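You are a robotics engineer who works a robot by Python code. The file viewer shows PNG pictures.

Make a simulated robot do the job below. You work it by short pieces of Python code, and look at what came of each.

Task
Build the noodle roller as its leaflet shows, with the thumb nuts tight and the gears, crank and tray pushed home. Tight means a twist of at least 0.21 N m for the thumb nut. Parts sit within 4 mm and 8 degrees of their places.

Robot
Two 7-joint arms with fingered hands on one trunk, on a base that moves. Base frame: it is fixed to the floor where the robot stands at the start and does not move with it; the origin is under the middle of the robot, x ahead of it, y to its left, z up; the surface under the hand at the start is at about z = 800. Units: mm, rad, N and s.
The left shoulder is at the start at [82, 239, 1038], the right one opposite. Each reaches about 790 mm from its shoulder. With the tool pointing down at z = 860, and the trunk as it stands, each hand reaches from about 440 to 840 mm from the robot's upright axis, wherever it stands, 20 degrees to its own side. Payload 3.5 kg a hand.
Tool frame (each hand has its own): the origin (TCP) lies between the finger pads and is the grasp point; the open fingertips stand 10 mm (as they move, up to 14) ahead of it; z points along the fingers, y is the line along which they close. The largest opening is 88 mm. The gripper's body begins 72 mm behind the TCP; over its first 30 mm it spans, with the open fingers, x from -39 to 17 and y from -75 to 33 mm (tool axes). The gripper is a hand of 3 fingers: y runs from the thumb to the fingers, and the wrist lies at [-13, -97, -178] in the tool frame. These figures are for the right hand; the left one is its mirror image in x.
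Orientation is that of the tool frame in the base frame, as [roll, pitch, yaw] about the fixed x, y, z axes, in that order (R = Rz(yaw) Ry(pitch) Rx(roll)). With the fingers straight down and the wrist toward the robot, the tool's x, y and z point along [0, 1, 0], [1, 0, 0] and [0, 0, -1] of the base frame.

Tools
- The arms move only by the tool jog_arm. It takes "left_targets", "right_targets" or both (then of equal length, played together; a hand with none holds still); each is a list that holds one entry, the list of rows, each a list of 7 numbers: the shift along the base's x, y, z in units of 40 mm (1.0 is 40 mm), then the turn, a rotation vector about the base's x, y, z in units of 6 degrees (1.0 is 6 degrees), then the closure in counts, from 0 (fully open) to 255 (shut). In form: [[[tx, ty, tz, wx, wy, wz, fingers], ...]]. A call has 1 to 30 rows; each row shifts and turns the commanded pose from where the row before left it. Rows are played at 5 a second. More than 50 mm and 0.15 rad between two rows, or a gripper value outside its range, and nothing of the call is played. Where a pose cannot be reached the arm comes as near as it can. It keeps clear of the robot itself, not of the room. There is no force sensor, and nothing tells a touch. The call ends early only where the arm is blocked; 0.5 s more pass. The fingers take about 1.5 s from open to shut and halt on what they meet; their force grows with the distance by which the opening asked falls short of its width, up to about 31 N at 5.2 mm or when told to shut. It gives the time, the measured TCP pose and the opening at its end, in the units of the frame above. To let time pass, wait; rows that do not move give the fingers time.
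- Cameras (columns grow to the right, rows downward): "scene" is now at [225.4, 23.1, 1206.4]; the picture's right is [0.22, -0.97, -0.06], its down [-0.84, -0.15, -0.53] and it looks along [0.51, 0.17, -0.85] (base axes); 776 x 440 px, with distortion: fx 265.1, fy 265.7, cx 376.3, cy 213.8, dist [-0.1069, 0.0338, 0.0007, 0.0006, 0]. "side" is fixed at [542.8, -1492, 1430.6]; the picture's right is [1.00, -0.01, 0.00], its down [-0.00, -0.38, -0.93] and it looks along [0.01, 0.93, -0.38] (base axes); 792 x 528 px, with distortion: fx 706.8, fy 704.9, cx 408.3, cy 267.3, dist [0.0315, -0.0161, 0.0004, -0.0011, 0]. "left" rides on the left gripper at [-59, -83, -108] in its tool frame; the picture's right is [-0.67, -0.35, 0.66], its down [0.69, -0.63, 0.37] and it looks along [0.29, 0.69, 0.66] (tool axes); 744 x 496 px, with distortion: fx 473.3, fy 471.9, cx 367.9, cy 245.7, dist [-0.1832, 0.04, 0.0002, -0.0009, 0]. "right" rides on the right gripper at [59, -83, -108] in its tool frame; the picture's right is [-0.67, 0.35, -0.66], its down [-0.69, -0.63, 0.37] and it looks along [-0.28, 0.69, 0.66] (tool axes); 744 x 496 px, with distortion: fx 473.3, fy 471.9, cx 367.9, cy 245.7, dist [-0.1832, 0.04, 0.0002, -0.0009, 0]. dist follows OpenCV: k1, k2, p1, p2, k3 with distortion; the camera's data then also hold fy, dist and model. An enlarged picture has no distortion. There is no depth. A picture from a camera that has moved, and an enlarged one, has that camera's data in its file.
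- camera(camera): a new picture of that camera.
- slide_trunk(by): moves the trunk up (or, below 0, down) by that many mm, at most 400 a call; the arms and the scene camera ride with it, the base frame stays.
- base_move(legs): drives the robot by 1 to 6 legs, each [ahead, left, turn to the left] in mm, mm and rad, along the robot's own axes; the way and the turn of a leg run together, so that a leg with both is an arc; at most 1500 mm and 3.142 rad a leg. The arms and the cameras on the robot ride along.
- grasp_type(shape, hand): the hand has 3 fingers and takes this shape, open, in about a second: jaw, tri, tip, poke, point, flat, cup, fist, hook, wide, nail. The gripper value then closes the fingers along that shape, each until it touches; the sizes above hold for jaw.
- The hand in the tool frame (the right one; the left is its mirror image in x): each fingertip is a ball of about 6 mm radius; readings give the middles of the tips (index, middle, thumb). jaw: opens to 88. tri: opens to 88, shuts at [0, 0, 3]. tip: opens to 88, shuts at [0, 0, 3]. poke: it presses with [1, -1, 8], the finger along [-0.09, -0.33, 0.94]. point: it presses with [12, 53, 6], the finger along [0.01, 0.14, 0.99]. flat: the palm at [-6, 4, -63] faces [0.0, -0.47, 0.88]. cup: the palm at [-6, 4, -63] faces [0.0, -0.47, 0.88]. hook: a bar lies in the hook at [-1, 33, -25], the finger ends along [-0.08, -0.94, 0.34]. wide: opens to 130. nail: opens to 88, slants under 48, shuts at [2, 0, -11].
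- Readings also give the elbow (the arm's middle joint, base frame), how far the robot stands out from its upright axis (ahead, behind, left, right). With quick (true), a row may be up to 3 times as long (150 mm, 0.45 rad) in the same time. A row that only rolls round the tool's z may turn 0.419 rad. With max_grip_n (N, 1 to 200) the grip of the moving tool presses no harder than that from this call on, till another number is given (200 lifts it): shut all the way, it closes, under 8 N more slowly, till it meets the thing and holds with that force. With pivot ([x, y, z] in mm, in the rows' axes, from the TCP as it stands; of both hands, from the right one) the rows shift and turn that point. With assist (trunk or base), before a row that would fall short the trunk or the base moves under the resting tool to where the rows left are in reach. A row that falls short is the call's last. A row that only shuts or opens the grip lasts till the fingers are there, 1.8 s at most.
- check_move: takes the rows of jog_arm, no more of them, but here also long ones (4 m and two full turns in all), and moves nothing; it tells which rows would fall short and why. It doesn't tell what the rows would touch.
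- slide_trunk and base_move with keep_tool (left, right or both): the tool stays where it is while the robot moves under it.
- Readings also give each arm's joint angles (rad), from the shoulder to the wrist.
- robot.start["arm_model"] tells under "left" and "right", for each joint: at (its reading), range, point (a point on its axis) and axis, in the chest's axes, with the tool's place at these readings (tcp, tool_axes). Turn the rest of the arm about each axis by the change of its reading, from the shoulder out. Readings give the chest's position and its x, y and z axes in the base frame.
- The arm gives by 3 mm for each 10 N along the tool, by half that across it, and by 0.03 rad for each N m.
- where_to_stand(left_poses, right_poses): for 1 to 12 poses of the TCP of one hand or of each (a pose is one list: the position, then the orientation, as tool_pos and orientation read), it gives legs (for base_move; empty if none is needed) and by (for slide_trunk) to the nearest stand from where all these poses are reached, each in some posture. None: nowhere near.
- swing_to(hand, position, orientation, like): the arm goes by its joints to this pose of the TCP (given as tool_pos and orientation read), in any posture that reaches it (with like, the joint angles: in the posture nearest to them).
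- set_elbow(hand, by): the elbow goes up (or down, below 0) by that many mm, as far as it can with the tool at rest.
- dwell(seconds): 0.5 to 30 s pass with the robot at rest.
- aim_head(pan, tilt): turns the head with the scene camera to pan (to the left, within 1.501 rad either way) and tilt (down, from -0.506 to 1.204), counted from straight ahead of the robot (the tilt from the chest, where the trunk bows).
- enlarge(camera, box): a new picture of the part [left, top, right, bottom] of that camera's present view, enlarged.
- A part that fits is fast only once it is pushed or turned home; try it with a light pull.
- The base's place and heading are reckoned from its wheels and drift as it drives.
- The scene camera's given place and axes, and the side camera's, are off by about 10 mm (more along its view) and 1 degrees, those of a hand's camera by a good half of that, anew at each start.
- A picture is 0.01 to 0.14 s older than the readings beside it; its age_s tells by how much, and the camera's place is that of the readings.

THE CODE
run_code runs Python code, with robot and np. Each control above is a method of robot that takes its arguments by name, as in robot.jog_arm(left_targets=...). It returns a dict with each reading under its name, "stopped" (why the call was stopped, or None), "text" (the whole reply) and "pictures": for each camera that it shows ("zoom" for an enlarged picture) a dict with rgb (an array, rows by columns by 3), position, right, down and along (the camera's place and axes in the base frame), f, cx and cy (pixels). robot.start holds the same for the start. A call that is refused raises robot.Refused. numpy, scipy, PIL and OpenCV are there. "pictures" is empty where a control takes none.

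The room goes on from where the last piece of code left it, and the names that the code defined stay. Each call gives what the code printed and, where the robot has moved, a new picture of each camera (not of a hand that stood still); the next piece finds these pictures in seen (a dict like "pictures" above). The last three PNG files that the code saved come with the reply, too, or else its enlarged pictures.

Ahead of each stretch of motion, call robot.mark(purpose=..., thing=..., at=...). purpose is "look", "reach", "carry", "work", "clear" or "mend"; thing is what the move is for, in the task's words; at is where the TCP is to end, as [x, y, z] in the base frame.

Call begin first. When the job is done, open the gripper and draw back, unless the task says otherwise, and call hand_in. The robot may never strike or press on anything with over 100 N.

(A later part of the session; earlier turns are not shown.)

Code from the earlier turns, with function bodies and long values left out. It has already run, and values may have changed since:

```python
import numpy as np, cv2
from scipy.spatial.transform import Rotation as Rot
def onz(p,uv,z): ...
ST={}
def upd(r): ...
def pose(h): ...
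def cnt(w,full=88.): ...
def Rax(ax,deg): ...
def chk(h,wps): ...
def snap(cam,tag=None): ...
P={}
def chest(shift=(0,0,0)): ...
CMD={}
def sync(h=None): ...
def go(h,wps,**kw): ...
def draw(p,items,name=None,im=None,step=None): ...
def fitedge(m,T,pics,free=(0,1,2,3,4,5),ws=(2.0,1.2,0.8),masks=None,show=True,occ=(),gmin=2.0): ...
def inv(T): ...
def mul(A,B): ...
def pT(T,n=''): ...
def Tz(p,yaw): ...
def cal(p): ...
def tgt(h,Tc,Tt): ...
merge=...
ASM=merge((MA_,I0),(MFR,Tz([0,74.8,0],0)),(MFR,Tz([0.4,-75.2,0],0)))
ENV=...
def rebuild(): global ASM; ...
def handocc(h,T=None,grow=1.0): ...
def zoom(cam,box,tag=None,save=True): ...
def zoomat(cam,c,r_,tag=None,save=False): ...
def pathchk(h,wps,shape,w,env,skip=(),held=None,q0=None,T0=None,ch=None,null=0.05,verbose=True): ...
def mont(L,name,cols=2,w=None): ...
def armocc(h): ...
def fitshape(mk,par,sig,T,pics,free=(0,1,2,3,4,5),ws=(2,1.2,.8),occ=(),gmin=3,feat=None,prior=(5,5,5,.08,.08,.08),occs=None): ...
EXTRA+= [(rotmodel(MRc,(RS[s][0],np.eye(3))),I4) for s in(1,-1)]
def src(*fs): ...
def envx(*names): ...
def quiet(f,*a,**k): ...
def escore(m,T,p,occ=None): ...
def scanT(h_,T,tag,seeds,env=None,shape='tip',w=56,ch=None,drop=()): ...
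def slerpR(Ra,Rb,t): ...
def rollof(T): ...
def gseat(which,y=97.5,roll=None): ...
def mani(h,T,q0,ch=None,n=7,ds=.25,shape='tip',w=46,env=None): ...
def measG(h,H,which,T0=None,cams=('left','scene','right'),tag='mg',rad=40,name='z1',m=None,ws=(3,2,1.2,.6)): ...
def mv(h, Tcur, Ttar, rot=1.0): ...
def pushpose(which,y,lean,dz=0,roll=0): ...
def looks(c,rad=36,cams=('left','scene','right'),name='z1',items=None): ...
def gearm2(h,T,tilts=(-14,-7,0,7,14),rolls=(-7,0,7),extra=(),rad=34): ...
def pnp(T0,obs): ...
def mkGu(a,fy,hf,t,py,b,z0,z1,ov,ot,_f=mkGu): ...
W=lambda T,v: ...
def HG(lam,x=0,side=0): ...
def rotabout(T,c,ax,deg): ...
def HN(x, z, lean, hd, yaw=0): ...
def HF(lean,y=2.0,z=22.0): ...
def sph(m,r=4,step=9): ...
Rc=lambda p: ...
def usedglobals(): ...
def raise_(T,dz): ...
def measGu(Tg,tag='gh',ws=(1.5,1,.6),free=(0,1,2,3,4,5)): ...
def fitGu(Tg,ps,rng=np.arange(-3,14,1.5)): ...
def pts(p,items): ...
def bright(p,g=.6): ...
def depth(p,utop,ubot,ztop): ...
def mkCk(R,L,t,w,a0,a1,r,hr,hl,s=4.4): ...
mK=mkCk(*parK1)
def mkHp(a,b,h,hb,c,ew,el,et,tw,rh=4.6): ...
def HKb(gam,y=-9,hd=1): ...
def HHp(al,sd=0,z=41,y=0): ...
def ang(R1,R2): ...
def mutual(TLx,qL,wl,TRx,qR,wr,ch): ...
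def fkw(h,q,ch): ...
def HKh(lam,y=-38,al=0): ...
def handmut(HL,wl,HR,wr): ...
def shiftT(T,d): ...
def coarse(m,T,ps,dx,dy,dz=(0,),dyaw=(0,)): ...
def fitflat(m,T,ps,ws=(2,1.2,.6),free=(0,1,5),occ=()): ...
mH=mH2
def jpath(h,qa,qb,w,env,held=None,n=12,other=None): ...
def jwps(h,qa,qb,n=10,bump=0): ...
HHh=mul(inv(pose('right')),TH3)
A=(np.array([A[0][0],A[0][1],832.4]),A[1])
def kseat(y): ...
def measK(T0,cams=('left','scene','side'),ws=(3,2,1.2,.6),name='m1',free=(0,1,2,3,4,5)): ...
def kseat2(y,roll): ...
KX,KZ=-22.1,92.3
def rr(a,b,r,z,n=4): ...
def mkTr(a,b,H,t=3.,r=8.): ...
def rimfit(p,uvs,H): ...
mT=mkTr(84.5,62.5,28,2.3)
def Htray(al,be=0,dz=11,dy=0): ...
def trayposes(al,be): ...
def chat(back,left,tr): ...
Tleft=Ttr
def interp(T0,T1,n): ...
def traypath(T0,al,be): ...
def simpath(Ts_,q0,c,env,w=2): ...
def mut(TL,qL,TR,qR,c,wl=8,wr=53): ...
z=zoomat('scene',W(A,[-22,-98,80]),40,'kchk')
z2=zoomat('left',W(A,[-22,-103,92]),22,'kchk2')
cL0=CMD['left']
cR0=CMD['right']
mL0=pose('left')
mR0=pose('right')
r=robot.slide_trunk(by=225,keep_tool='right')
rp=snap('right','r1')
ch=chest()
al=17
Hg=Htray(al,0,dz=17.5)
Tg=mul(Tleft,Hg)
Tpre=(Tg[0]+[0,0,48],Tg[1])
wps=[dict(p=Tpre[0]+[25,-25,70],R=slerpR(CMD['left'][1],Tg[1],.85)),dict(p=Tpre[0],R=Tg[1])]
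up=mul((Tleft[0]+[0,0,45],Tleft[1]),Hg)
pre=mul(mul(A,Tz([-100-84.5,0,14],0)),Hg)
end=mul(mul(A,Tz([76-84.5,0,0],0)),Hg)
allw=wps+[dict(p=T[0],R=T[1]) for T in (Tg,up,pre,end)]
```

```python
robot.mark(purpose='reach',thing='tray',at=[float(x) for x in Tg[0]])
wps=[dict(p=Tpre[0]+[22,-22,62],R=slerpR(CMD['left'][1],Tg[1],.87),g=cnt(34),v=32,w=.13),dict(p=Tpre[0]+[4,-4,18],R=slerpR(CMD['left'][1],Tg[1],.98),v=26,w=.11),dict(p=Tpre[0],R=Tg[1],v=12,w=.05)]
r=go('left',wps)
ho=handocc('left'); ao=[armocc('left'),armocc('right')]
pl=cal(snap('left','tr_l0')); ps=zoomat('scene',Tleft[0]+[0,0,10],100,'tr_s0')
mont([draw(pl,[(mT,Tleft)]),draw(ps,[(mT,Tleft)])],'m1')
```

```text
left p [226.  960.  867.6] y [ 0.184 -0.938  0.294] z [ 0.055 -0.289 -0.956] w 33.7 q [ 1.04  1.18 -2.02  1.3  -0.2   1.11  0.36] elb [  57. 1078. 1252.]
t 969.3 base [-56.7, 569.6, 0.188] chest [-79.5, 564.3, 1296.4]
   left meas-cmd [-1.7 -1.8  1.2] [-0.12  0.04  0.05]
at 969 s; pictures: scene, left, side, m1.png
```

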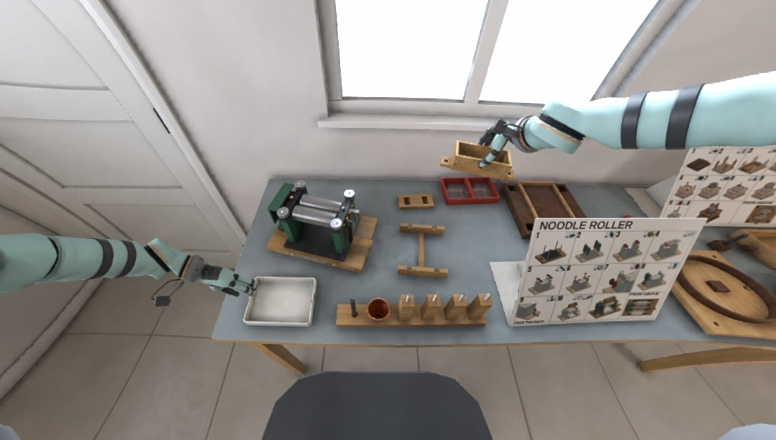

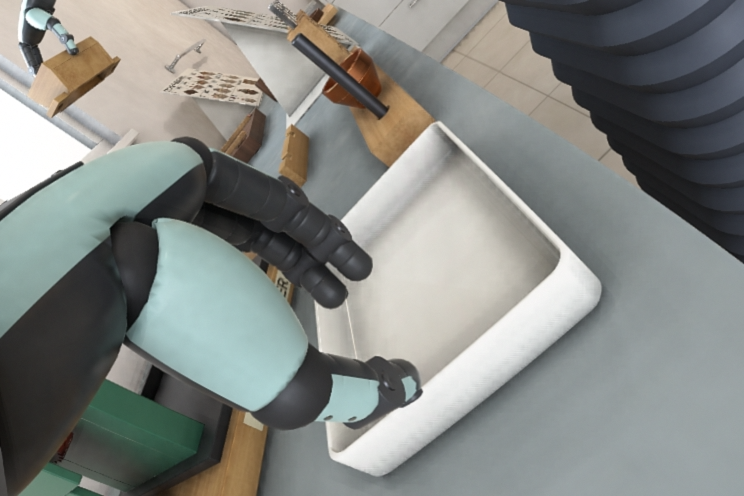

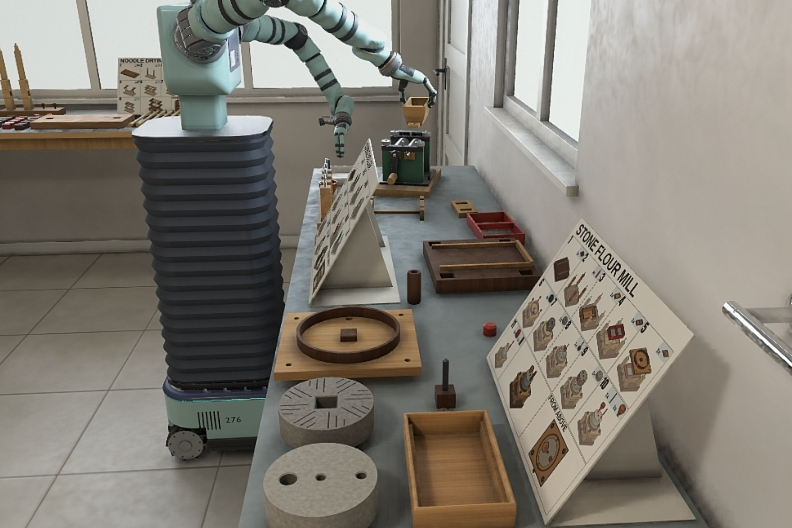

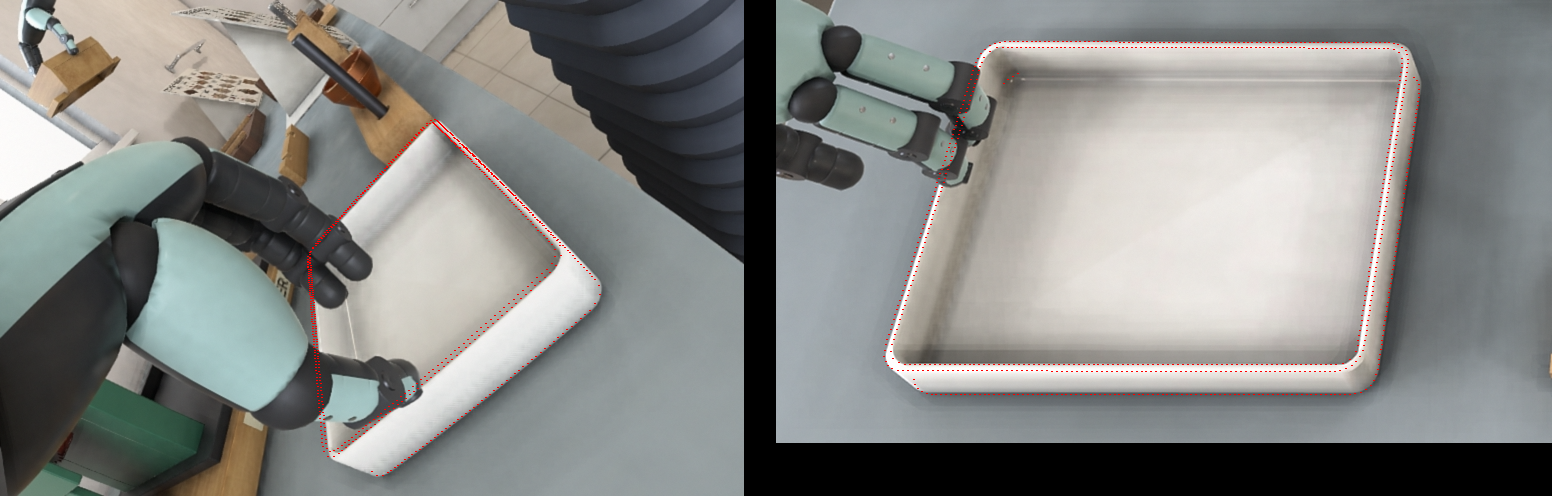

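```python
T1,pp=fitshape(mkTr,[84.5,62.5,27.5,2.3],[1.5,1.5,2,.5],Tleft,[pl,ps],free=(0,1,2,5),ws=(1.5,1,.7),occ=[ho]); pT(T1)
T2,pp2=fitshape(mkTr,[84.5,62.5,27.5,2.3],[1.5,1.5,2,.5],Tleft,[ps],free=(0,1,5),ws=(1.5,1,.7),occ=[ho]); pT(T2)
mT=mkTr(*pp); T3=fitedge(mT,T1,[pl],ws=(1.5,1,.6),occ=[ho],show=False); pT(T3)
mont([draw(pl,[(mT,T1)]),draw(ps,[(mT,T1)])],'m1')
print(mul(inv(T1),pose('left'))[0], ST['left_fingertips'])
```

```text
shape: [84.13 62.21 27.98  1.54] ['tr_l0 n370 in0.47', 'tr_s0 n464 in0.91']
 [244.6 880.2 799.8] rpy deg [  0.   0. -79.]
  shape: [84.95 62.94 24.78  2.56] ['tr_s0 n554 in0.79']
 [244.8 880.7 800.9] rpy deg [  0.   0. -79.]
 [245.8 877.4 797.5] rpy deg [  0.5  -0.7 -79. ]
[-81.842  -3.075  67.824] [[-4.9, 23.1, 2.7], [9.1, 22.9, 4.0], [-0.3, -24.3, 1.6]]
at 969 s; pictures: m1.png
```

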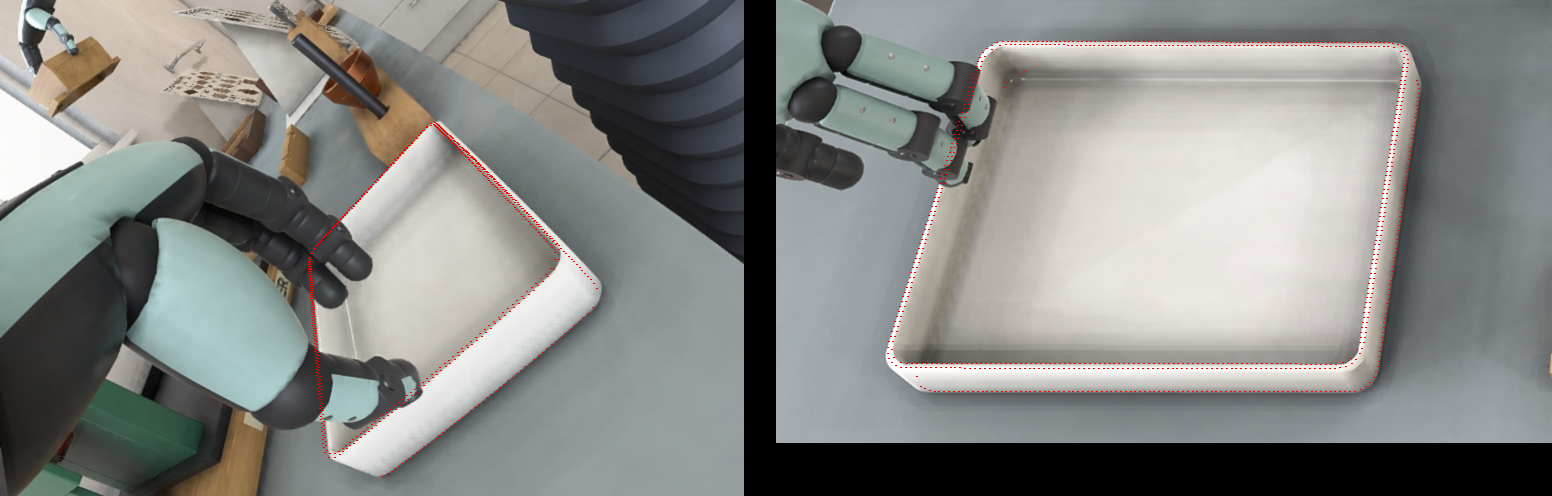

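```python
Tleft=Tz([244.7,880.,800.7],-79.); mT=mkTr(84.5,62.4,27.5,2.2); ENV['tray']=(mT,Tleft)
Hg=Htray(17,0,dz=17.5,dy=-1.); Hg=(Hg[0]+[-1,0,0],Hg[1]); Tg=mul(Tleft,Hg)
Tc=tgt('left',pose('left'),Tg)
r=go('left',[dict(p=Tc[0]+[0,0,22],R=Tc[1],g=cnt(20),v=10),dict(p=Tc[0]+[0,0,5],v=7),dict(p=Tc[0],v=3.5)])
r=go('left',[dict(g=255,gnow=True,n=3)],max_grip_n=25)
print(ST['left_fingertips'],mul(inv(Tleft),pose('left'))[0])
pl=cal(snap('left','tr_l1')); ho=handocc('left'); ps=zoomat('scene',Tleft[0]+[0,0,10],100,'tr_s1')
T1=fitedge(mT,Tleft,[pl,ps],ws=(4,2.5,1.5,.8),occ=[ho],show=False); pT(mul(inv(Tleft),T1))
mont([draw(pl,[(mT,T1)]),draw(ps,[(mT,T1)])],'m1')
```

```text
left p [229.4 964.2 818.3] y [ 0.176 -0.939  0.296] z [ 0.053 -0.291 -0.955] w 20.1 q [ 0.92  1.03 -1.98  1.05 -0.21  1.21  0.28] elb [  69. 1057. 1207.]
t 971.2 base [-56.7, 569.7, 0.188] chest [-79.4, 564.2, 1296.4]
   left meas-cmd [ 0.1 -0.1  1.3] [-0.36  0.11 -0.35]
left p [229.4 964.4 818.1] y [ 0.176 -0.939  0.295] z [ 0.052 -0.29  -0.955] w 0.0 q [ 0.92  1.03 -1.98  1.05 -0.21  1.21  0.28] elb [  67. 1057. 1205.]
t 973.2 base [-56.7, 569.7, 0.188] chest [-79.2, 564.3, 1296.4]
   left meas-cmd [0.1 0.1 1.1] [-0.3   0.12 -0.35]
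[[-6.5, 4.3, 3.5], [7.3, 4.9, 3.7], [-0.8, -3.7, 1.8]] [-85.769   1.085  17.4  ]
 [-1.7 -1.3  0.7] rpy deg [0.2 0.4 0.2]
at 973 s; pictures: scene, left, side, m1.png
```

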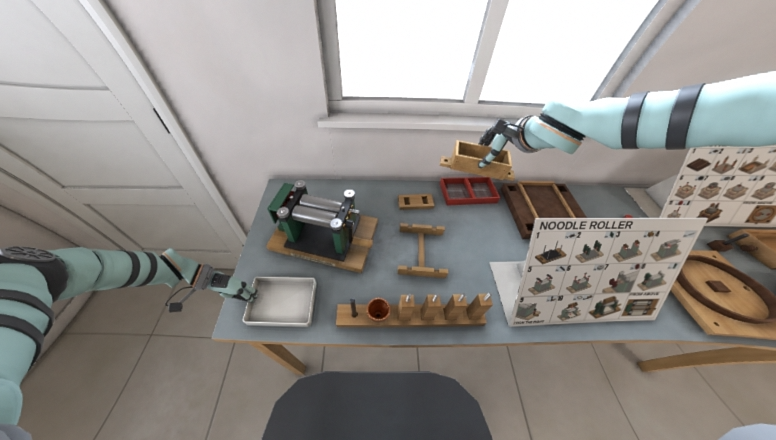

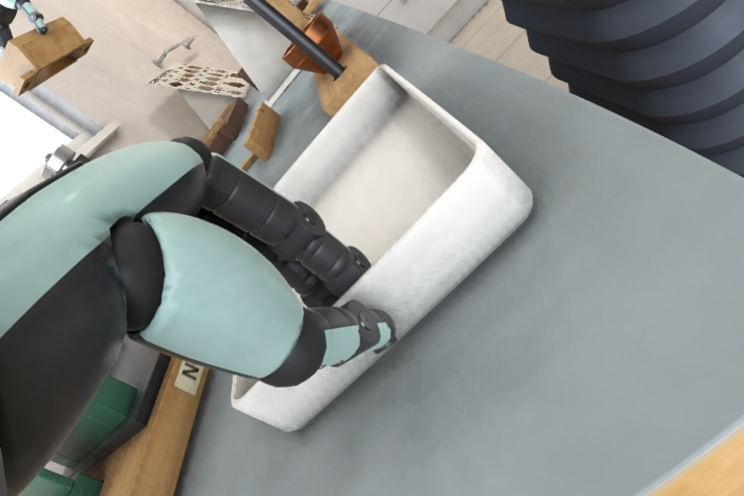

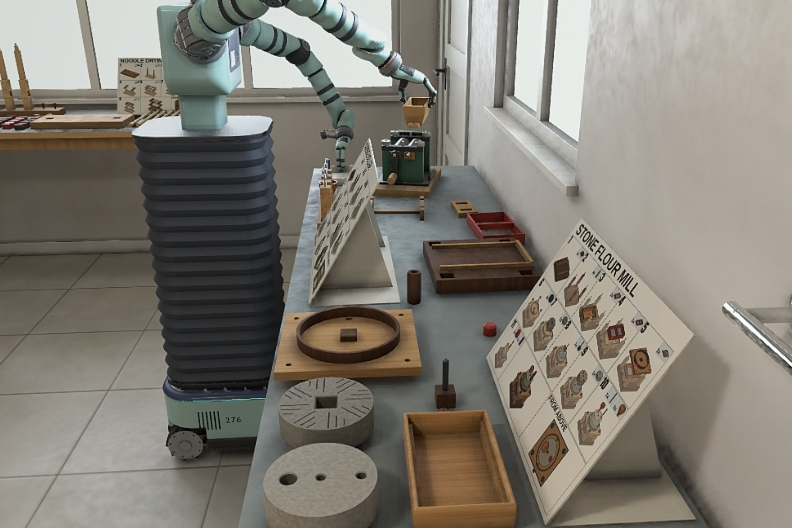

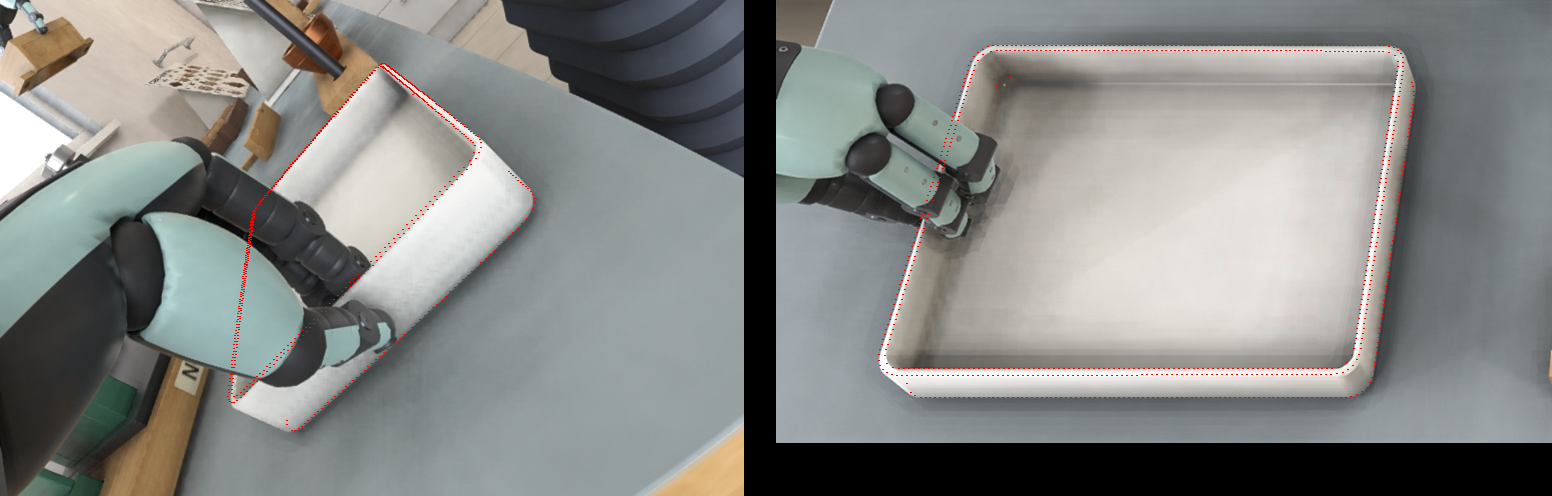

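```python
Ht=mul(inv(pose('left')),T1)
robot.mark(purpose='carry',thing='tray',at=[float(x) for x in W(A,[-93,0,17])])
r=go('left',[dict(d=[0,0,12],v=4),dict(d=[0,0,33],v=8)])
def tilted(T,deg): 
    piv=W(T,[-83.4,0,12]); R=Rax(T[1][:,1],deg); return (piv+R@(T[0]-piv),R@T[1])
pl=cal(snap('left','tr_l2')); ho=handocc('left'); T0=mul(pose('left'),Ht); ps=zoomat('scene',T0[0]+[0,0,10],105,'tr_s2')
sc=[(escore(mT,tilted(T0,d),pl)+escore(mT,tilted(T0,d),cal(ps)),d) for d in np.arange(-10,25,.5)]; print(sorted(sc)[-3:]); d=max(sc)[1]
T2=fitedge(mT,tilted(T0,d),[pl,ps],ws=(3,2,1.2,.8),occ=[ho],show=False); pT(T2); print(ST['left_fingertips'])
mont([draw(pl,[(mT,T2)]),draw(ps,[(mT,T2)])],'m1')
```

```text
left p [227.2 964.5 863.1] y [ 0.18  -0.94   0.291] z [ 0.055 -0.286 -0.957] w 0.0 q [ 1.02  1.17 -2.    1.26 -0.23  1.13  0.36] elb [  58. 1080. 1250.]
t 975.1 base [-56.7, 569.7, 0.188] chest [-79.3, 564.5, 1296.4]
   left meas-cmd [-2.1  0.2  1.1] [-0.05  0.05 -0.12]
[(np.float64(74.70788882644072), np.float64(15.5)), (np.float64(76.08448390021047), np.float64(14.0)), (np.float64(76.6215302927526), np.float64(14.5))]
 [240.7 886.6 825.7] rpy deg [ -0.1  14.8 -79.7]
[[-6.5, 4.3, 3.5], [9.2, 5.9, 4.1], [-1.1, -3.7, 1.2]]
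at 975 s; pictures: scene, left, side, m1.png
```

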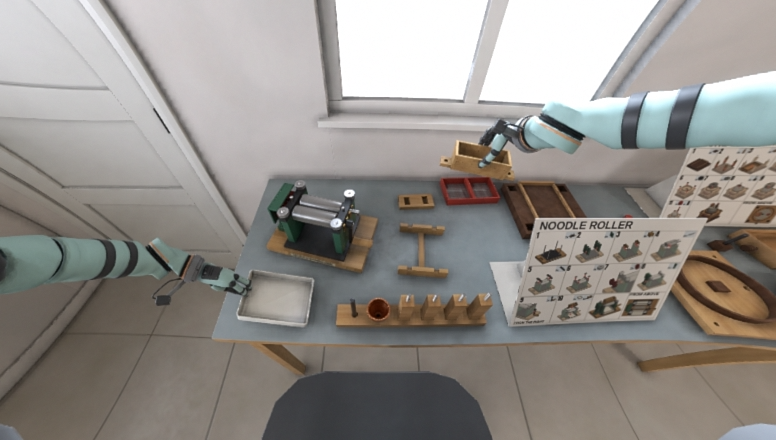

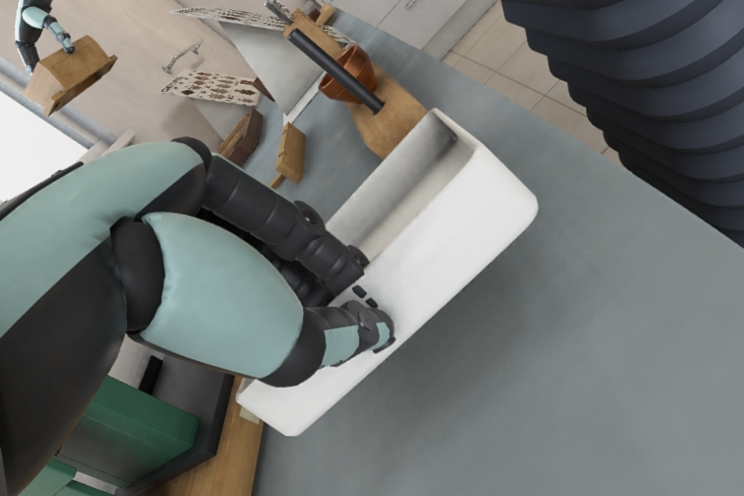

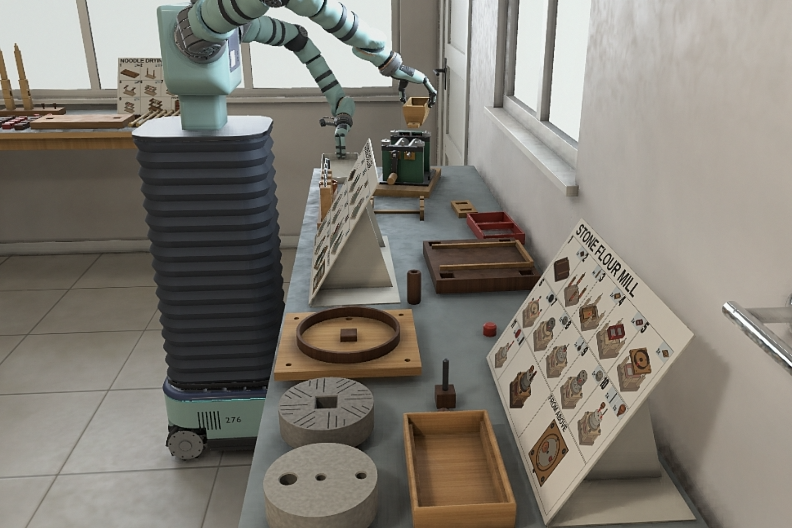

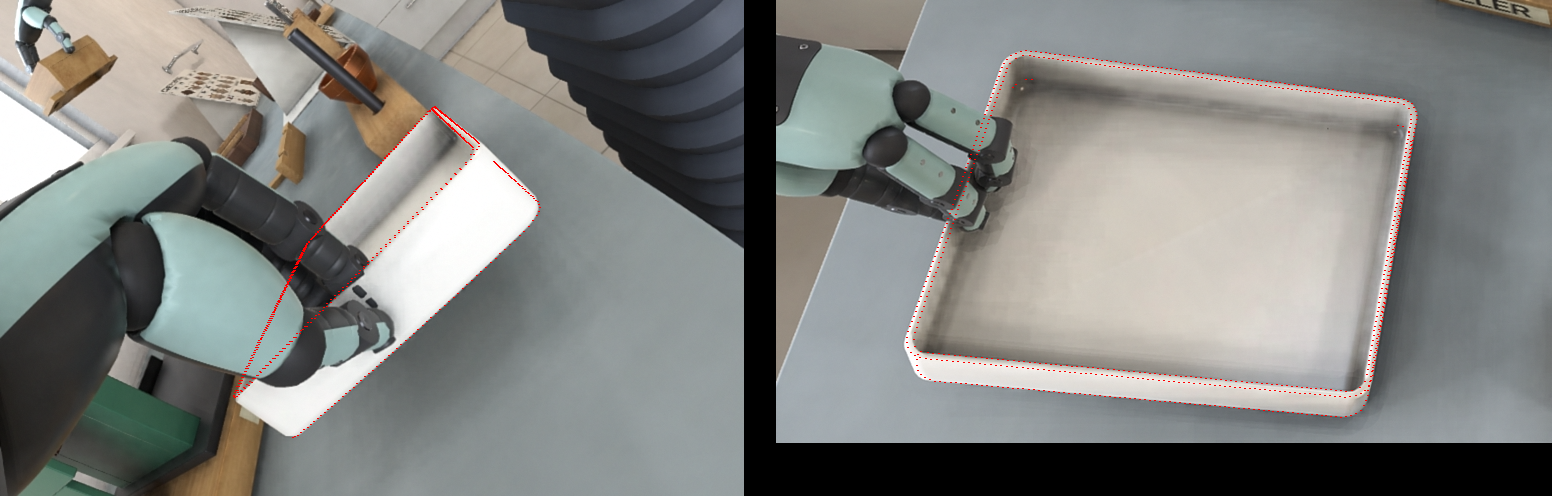

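```python
Ht=mul(inv(pose('left')),T2)
Tl=tilted(T2,-14.8); Tl=(Tl[0]+[0,0,4],Tl[1]); Tc=tgt('left',T2,Tl)
r=go('left',[dict(p=Tc[0],R=Tc[1],v=6,w=.045)])
def measT(tag,rng=np.arange(-6,12,.5),show=True,ws=(3,2,1.2,.8),rel=False):
    global Ht
    ho=handocc('left'); ao=[armocc('left'),armocc('right')]; T0=mul(pose('left'),Ht); pl=cal(snap('left',tag+'l')); ps=zoomat('scene',T0[0]+[0,0,10],112,tag+'s')
    sc=[(escore(mT,tilted(T0,d),pl)+escore(mT,tilted(T0,d),cal(ps)),d) for d in rng]; d=max(sc)[1]; print('droop change',d)
    T=fitedge(mT,tilted(T0,d),[pl,ps],ws=ws,occ=[ho,(ASM,A)]+ao[:1],show=False); pT(T); print(ST['left_fingertips'])
    mont([draw(pl,[(mT,T)]),draw(ps,[(mT,T)])],'m1'); Ht=mul(inv(pose('left')),T); return T
T3=measT('tr3')
```

```text
left p [228.7 965.4 865.8] y [ 0.161 -0.833  0.53 ] z [ 0.096 -0.521 -0.848] w 0.0 q [ 0.87  1.06 -1.9   0.97 -0.26  1.59  0.11] elb [  58. 1062. 1201.]
t 976.8 base [-56.7, 569.7, 0.188] chest [-79.2, 564.6, 1296.4]
   left meas-cmd [-0.5  0.2  0.2] [-0.33  0.05 -0.15]
droop change 2.5
 [241.7 880.5 847.7] rpy deg [  0.1   1.6 -79.6]
[[-6.3, 6.1, 2.5], [9.2, 5.9, 4.1], [-1.1, -3.7, 1.2]]
at 977 s; pictures: scene, left, side, m1.png
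```

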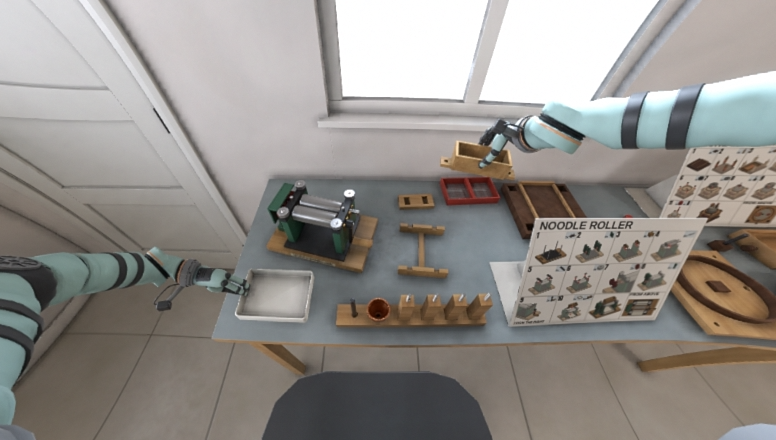

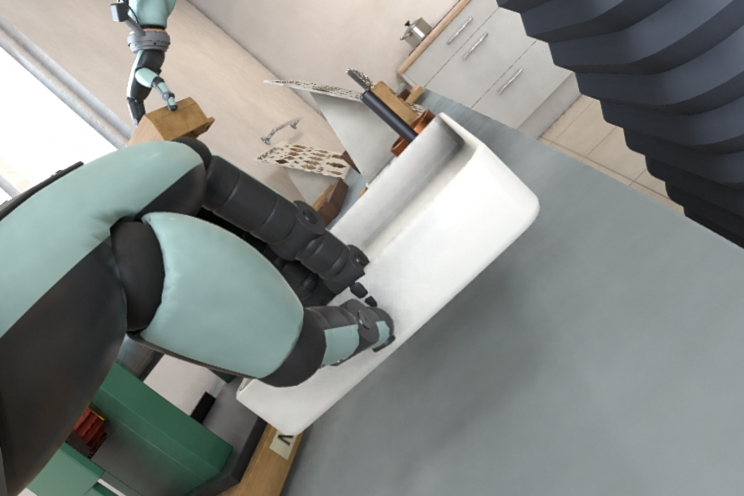

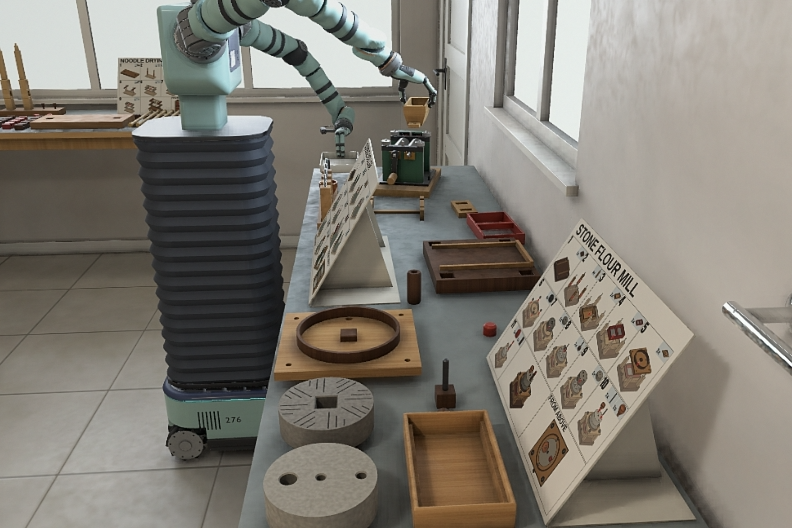

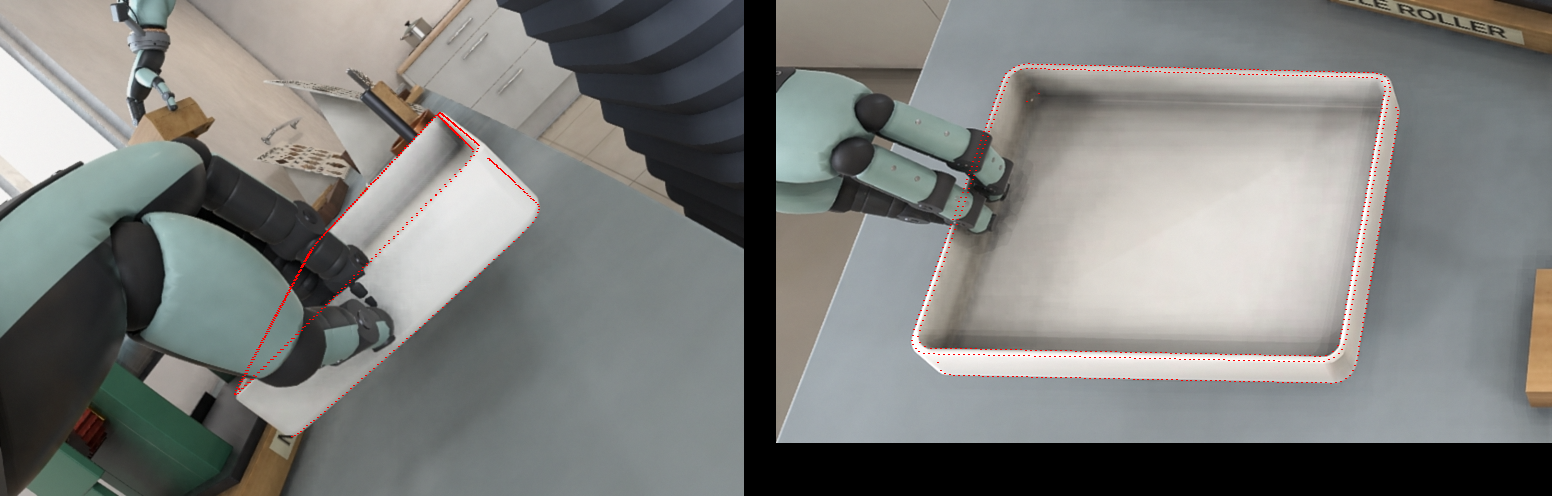

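```python
STr=sph(mT,r=2,step=8); print(len(STr))
T_pre=mul(A,Tz([-82-84.5,0,11],0)); T_mid=mul(A,Tz([-100-84.5,0,13],-6))
def twps(Tlist,T0,n_list,**kw):
    out=[]; Tp=T0
    for T,n in zip(Tlist,n_list):
        for Ti in interp(Tp,T,n):
            Tc=tgt('left',T0,Ti); out.append(dict(p=Tc[0],R=Tc[1],**kw))
        Tp=T
    return out
wps=twps([T_mid,T_pre],T3,[5,1],v=22,w=.1)
Hc=mul(inv(CMD['left']),T3)
pathchk('left',wps,'jaw',2,envx('tray'),held=(STr,Hc))
Tend=mul(A,Tz([76-84.5,0,0],0)); w2=wps+twps([Tend],T3,[1])
pathchk('left',w2,'jaw',2,envx('tray'),verbose=False); 
print(quiet(chk,'left',w2)['text'][:600])
Tc=tgt('left',T3,Tend); scanT('left',Tc,'end',[[0.14,0.39,-0.39,1.62,0.38,-0.76,0.48],[.5,.9,-1,1.7,0,-.8,1.3]],envx('tray'),'jaw',2)
```

```text
608
  wp 0 [219. 953. 865.] (52.7, 'table', 'ttip') (43.4, 'table', 'part') m 0.70 e 0 [ 0.76  1.19 -1.79  1.23 -0.02  1.26  0.19] [  15. 1082. 1212.]
  wp 1 [211. 936. 864.] (51.7, 'table', 'ttip') (30.9, 'asm', 'part') m 0.82 e 0 [ 0.61  1.28 -1.64  1.48  0.29  0.96  0.12] [ -25. 1093. 1216.]
  wp 2 [205. 915. 863.] (50.7, 'table', 'ttip') (23.5, 'asm', 'part') m 0.82 e 0 [ 0.38  1.31 -1.42  1.69  0.69  0.71 -0.13] [ -66. 1095. 1205.]
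  wp 3 [204. 890. 862.] (49.7, 'table', 'ttip') (18.7, 'asm', 'part') m 0.66 e 0 [ 0.08  1.23 -1.12  1.85  1.21  0.57 -0.62] [-113. 1081. 1172.]
  wp 4 [207. 864. 861.] (48.8, 'table', 'ttip') (17.1, 'asm', 'part') m 0.55 e 0 [-0.09  1.05 -0.95  1.96  1.68  0.66 -1.24] [-146. 1050. 1127.]
  wp 5 [224. 854. 859.] (46.8, 'table', 'ttip') (10.3, 'asm', 'part') m 0.55 e 0 [-0.08  0.96 -0.94  1.96  1.82  0.76 -1.45] [-141. 1034. 1104.]
every row is in reach
left fingertips at the last pose, as now bent (base frame): [[388.0, 837.0, 849.0], [389.0, 852.0, 849.0], [379.0, 843.0, 846.0]]
end m0.71 [ 0.   0.3 -0.3  1.5  0.  -0.3  0.4] el [ -75.  894. 1007.] asm:mtip:10 table:ttip:36 spindle:cam:70 | m0.97 [ 0.2  0.6 -0.7  1.5 -0.6 -0.4  1.5] el [ -47.  966. 1042.] asm:mtip:10 table:ttip:36 spindle:cam:70
at 977 s; pictures: scene, side
```

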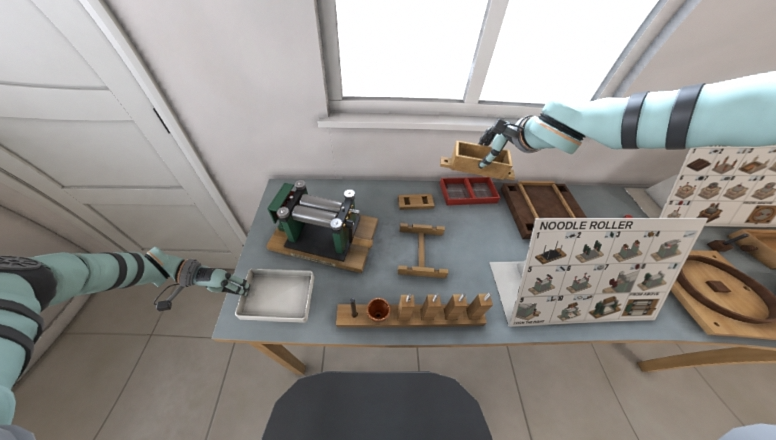

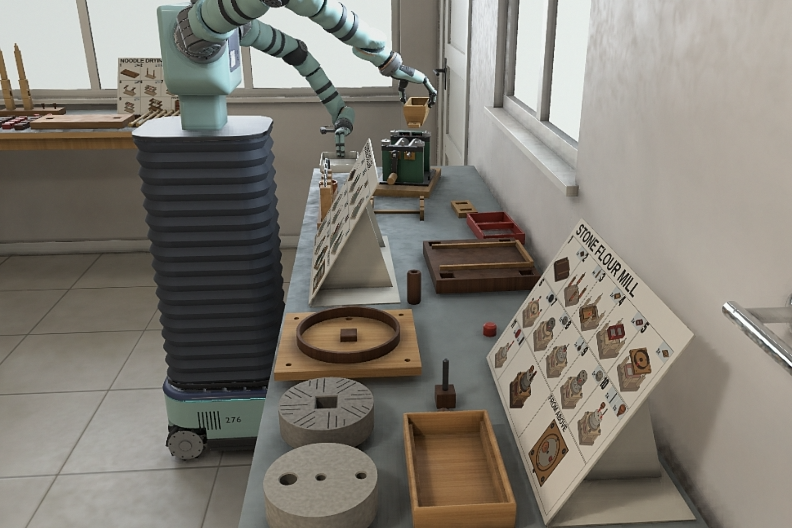

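```python
wps=twps([T_mid,T_pre],T3,[5,1],v=18,w=.085); wps[-1].update(v=9,w=.05)
r=go('left',wps)
T4=measT('tr4'); pT(mul(inv(A),T4))
```

```text
left p [222.6 853.2 859.3] y [ 0.834 -0.045  0.549] z [ 0.548 -0.033 -0.836] w 0.0 q [ 0.17  1.08 -1.28  2.    1.77  1.03 -1.39] elb [ -90. 1064. 1132.]
t 980.8 base [-56.7, 569.7, 0.188] chest [-77.4, 564.4, 1291.7]
   left meas-cmd [-1.2 -0.7  0.4] [ 0.06 -0.02 -0.34]
droop change 1.5
 [308.3 845.3 840.9] rpy deg [ 2.5  2.  -4.1]
[[-4.0, -3.0, 0.9], [7.9, 8.4, 4.2], [9.9, -1.7, 0.2]]
 [-167.6   -0.5    8.5] rpy deg [ 2.5  2.  -0.7]
at 981 s; pictures: scene, left, side, m1.png
```

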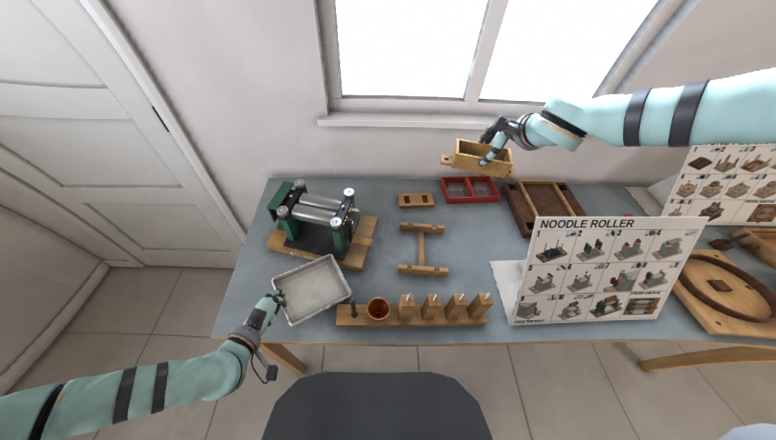

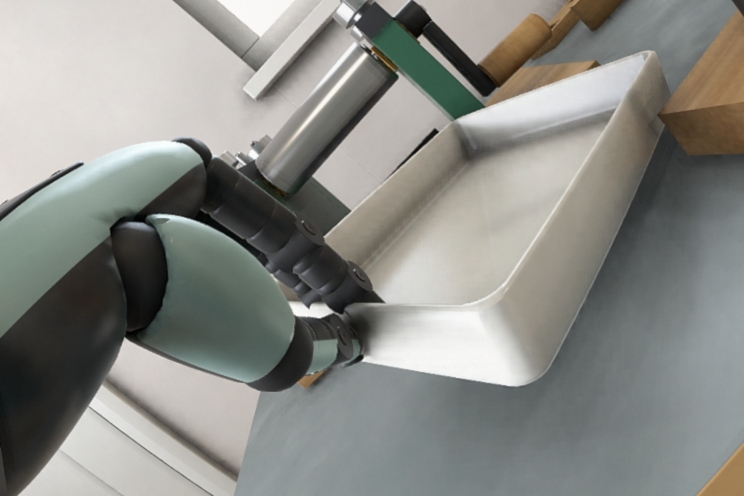

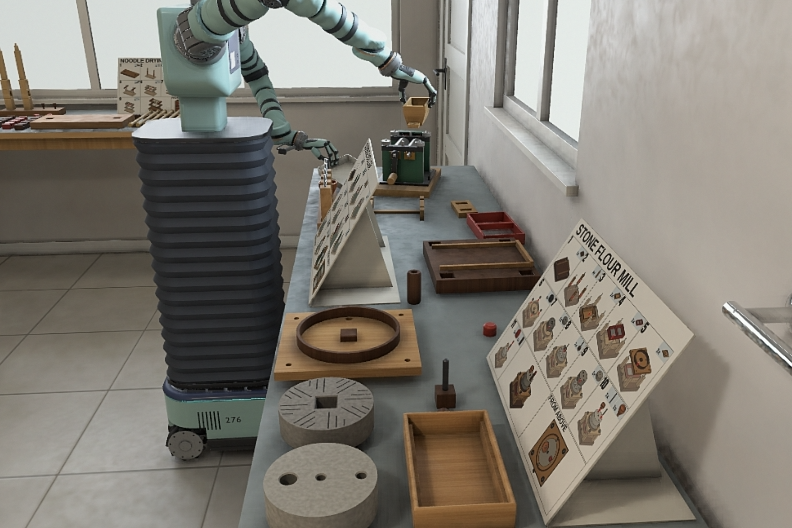

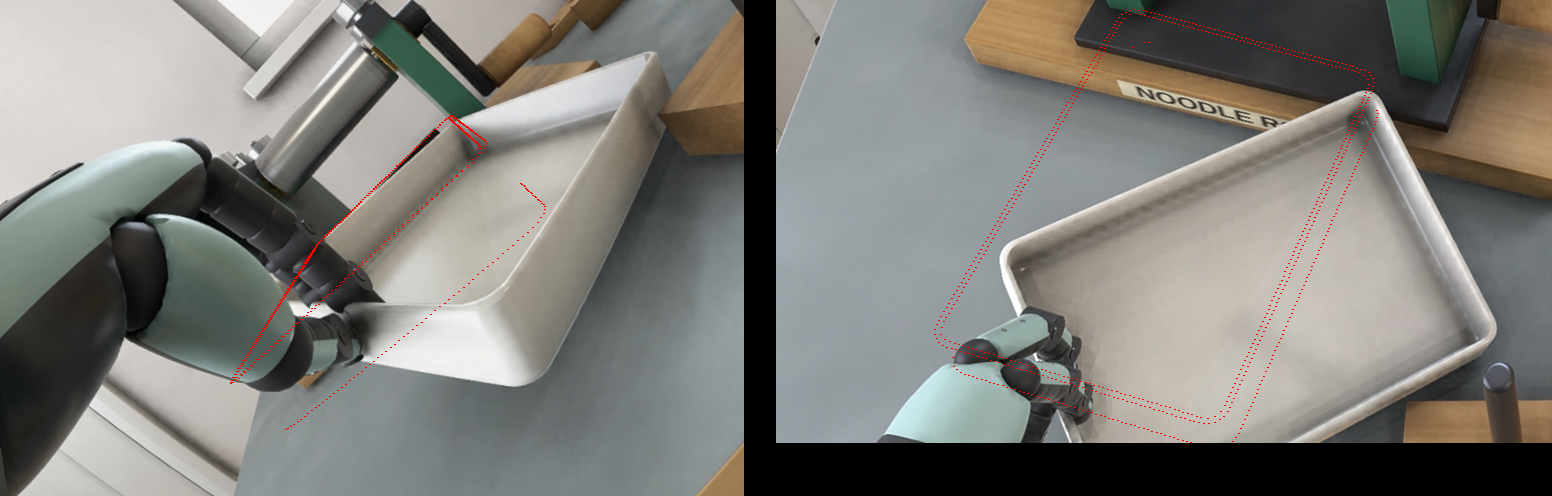

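```python
pl=cal(snap('left','tr5l')); ps=cal(zoomat('scene',np.array([285,800,845.]),135,'tr5s')); ho=handocc('left')
sdz=zoom('side',[280,130,400,210],'tr5d',False)
pr=snap('right','tr5r')
mont([pl,ps,sdz,pr],'m1')
```

```text
at 981 s; pictures: m1.png
```

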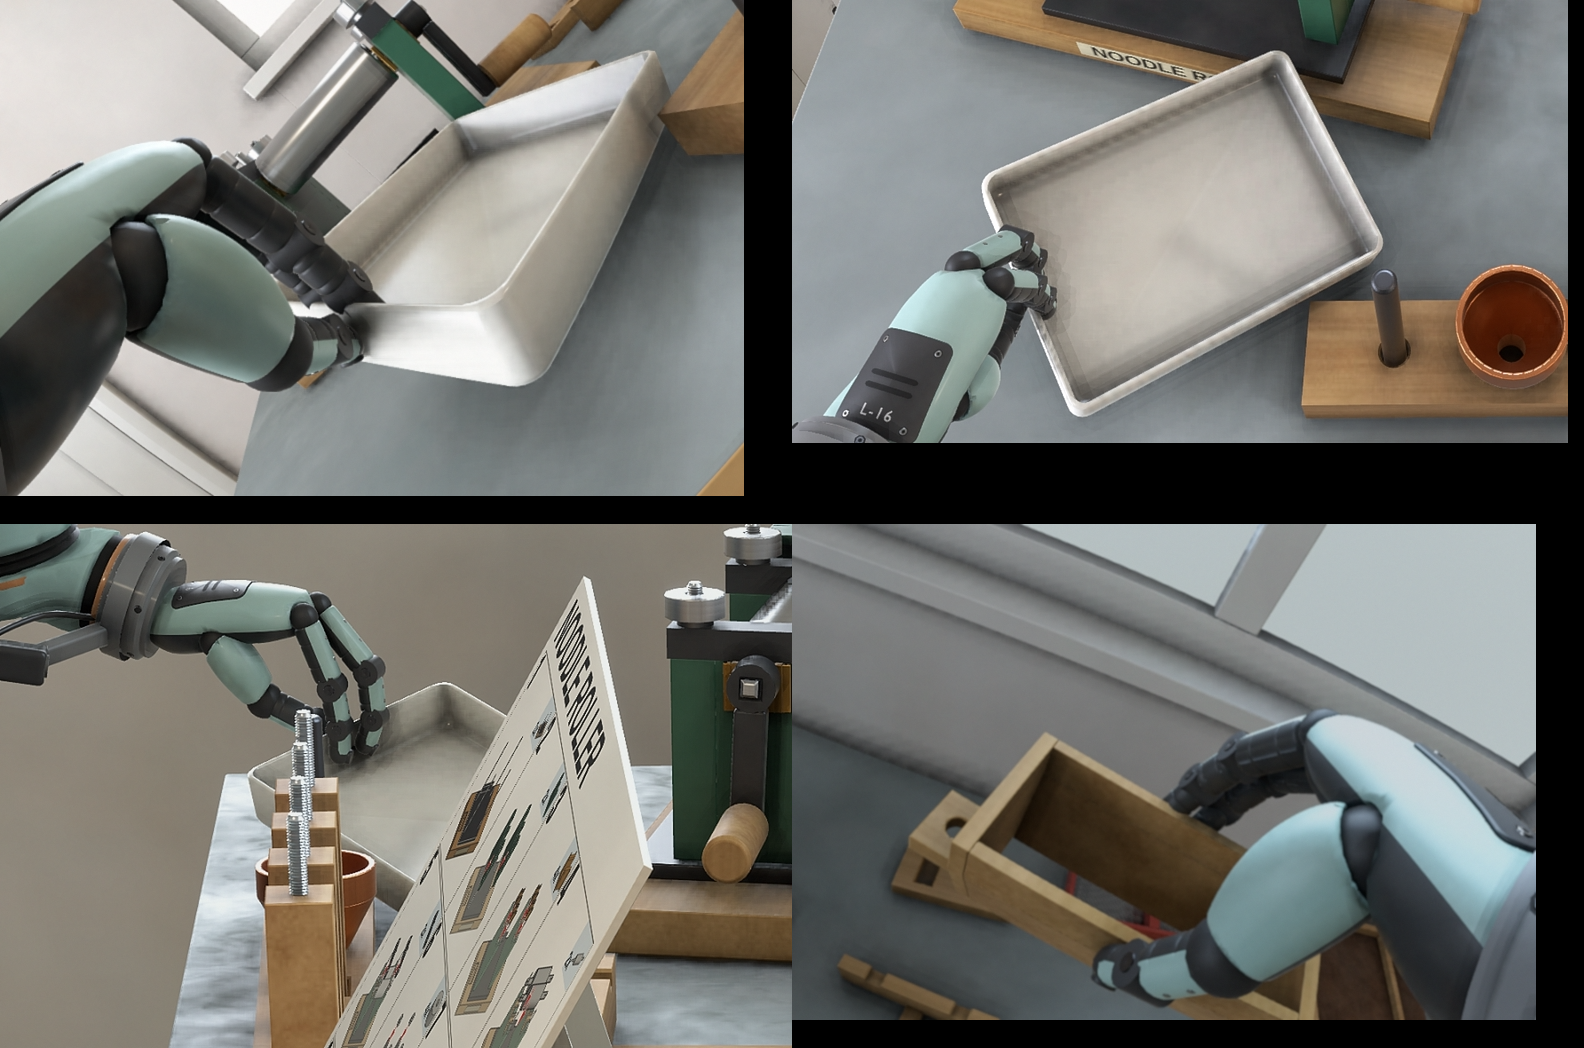

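```python
a,b,H=84.5,62.4,27.5; k=2.4
# scene zoom corners (outer rim, 45deg points)
Xs=[[a-k,b-k,H],[a-k,-b+k,H],[-a+k,-b+k,H],[-a+k,b-k,H]]
uvs=[(1280-792,51),(1383-792,244),(1082-792,416),(982-792,179)]
Xl=[[a-k,-b+k,H],[a-k,b-k,H],[-a+k,-b+k,0]]; uvl=[(655,51),(453,121),(533,384)]
T5=pnp(Tz([285,800,835],-45),[(ps,Xs,uvs,1),(pl,Xl,uvl,1)]); 
T5=fitedge(mT,T5,[pl,ps],ws=(2.5,1.5,1,.7),occ=[ho],show=False); pT(T5); pT(mul(inv(A),T5))
for X in [[a-k,b-k,0],[a-k,-b+k,0],[-a+k,-b+k,0],[-a+k,b-k,0]]: print(X,W(T5,X).round(1),W(mul(inv(A),T5),X).round(1))
Ht5=mul(inv(T5),pose('left')); pT(Ht5); print([W(Ht5,t).round(1) for t in ST['left_fingertips']])
Hold=inv(mul(inv(pose('left')),T4))
mont([draw(pl,[(mT,T5),(ASM,A)]),draw(ps,[(mT,T5),(ASM,A)])],'m1')
```

```text
res 5.3
 [283.3 804.6 830.7] rpy deg [ 15.1   8.4 -45.8]
 [-190.2  -42.6   -1.7] rpy deg [ 15.1   8.4 -42.4]
[82.1, 60.0, 0] [383.1 785.1 834.2] [-89.5 -56.2   1.8]
[82.1, -60.0, 0] [296.8 707.6 803.2] [-170.9 -138.6  -29.2]
[-82.1, -60.0, 0] [183.6 824.1 827.3] [-290.9  -29.1   -5.1]
[-82.1, 60.0, 0] [269.8 901.5 858.3] [-209.4   53.3   25.9]
 [-80.5  -4.9  18.9] rpy deg [151.   16.9 134.4]
[array([-79. ,  -9.6,  17.9]), array([-79.2,   7.2,  16.9]), array([-88. ,   0.7,  15. ])]
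at 981 s; pictures: m1.png
```

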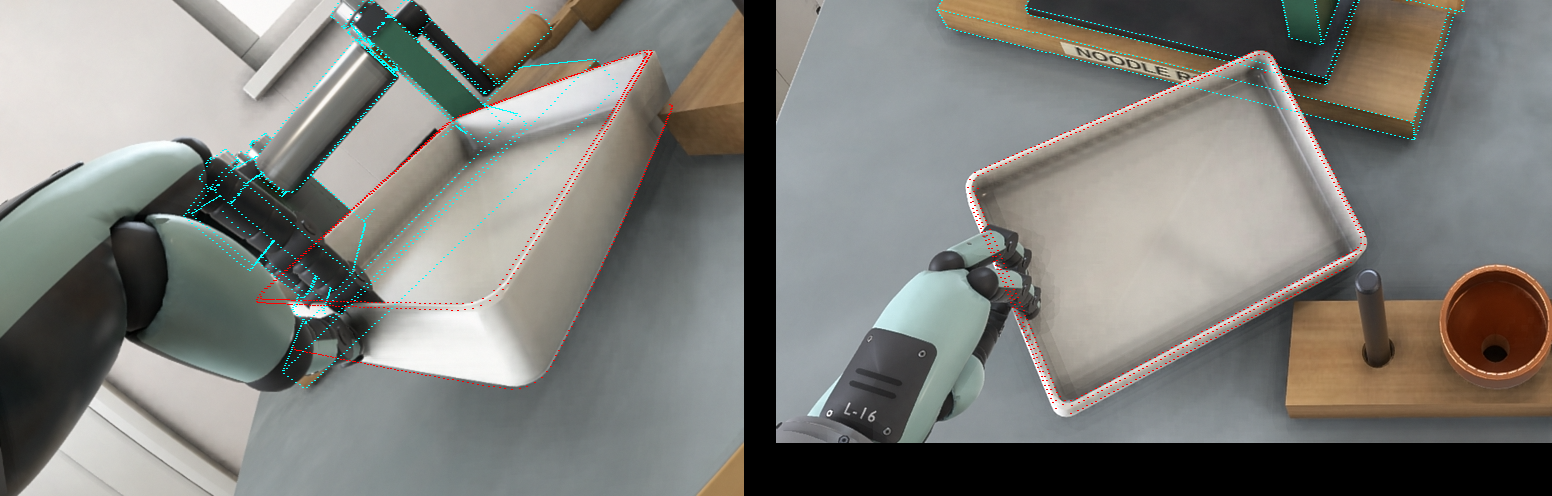

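```python
pw=cal(zoomat('scene',np.array([250,830,805.]),190,'tr5w')); mont([pw],'m1',cols=1)
print('board corner',onz(ps,(1308-792,302),800.7+20).round(),onz(ps,(1301-792,405),800.7+20).round(),onz(ps,(1304-792,417),800.7).round())
print([(k,ENV[k][0].boxes,ENV[k][0].cyls,ENV[k][1][0].round()) for k in ('spindle','table')])
```

```text
board corner [260. 731. 821.] [210. 720. 821.] [210. 720. 801.]
[('spindle', [array([-25.,  25., -60.,  25.,   0., 125.])], [], array([248., 677., 801.])), ('table', [array([ -575.,     0., -1800.,   225.,   700.,   801.])], [], array([732., 886.,  -0.]))]
at 981 s; pictures: m1.png
```

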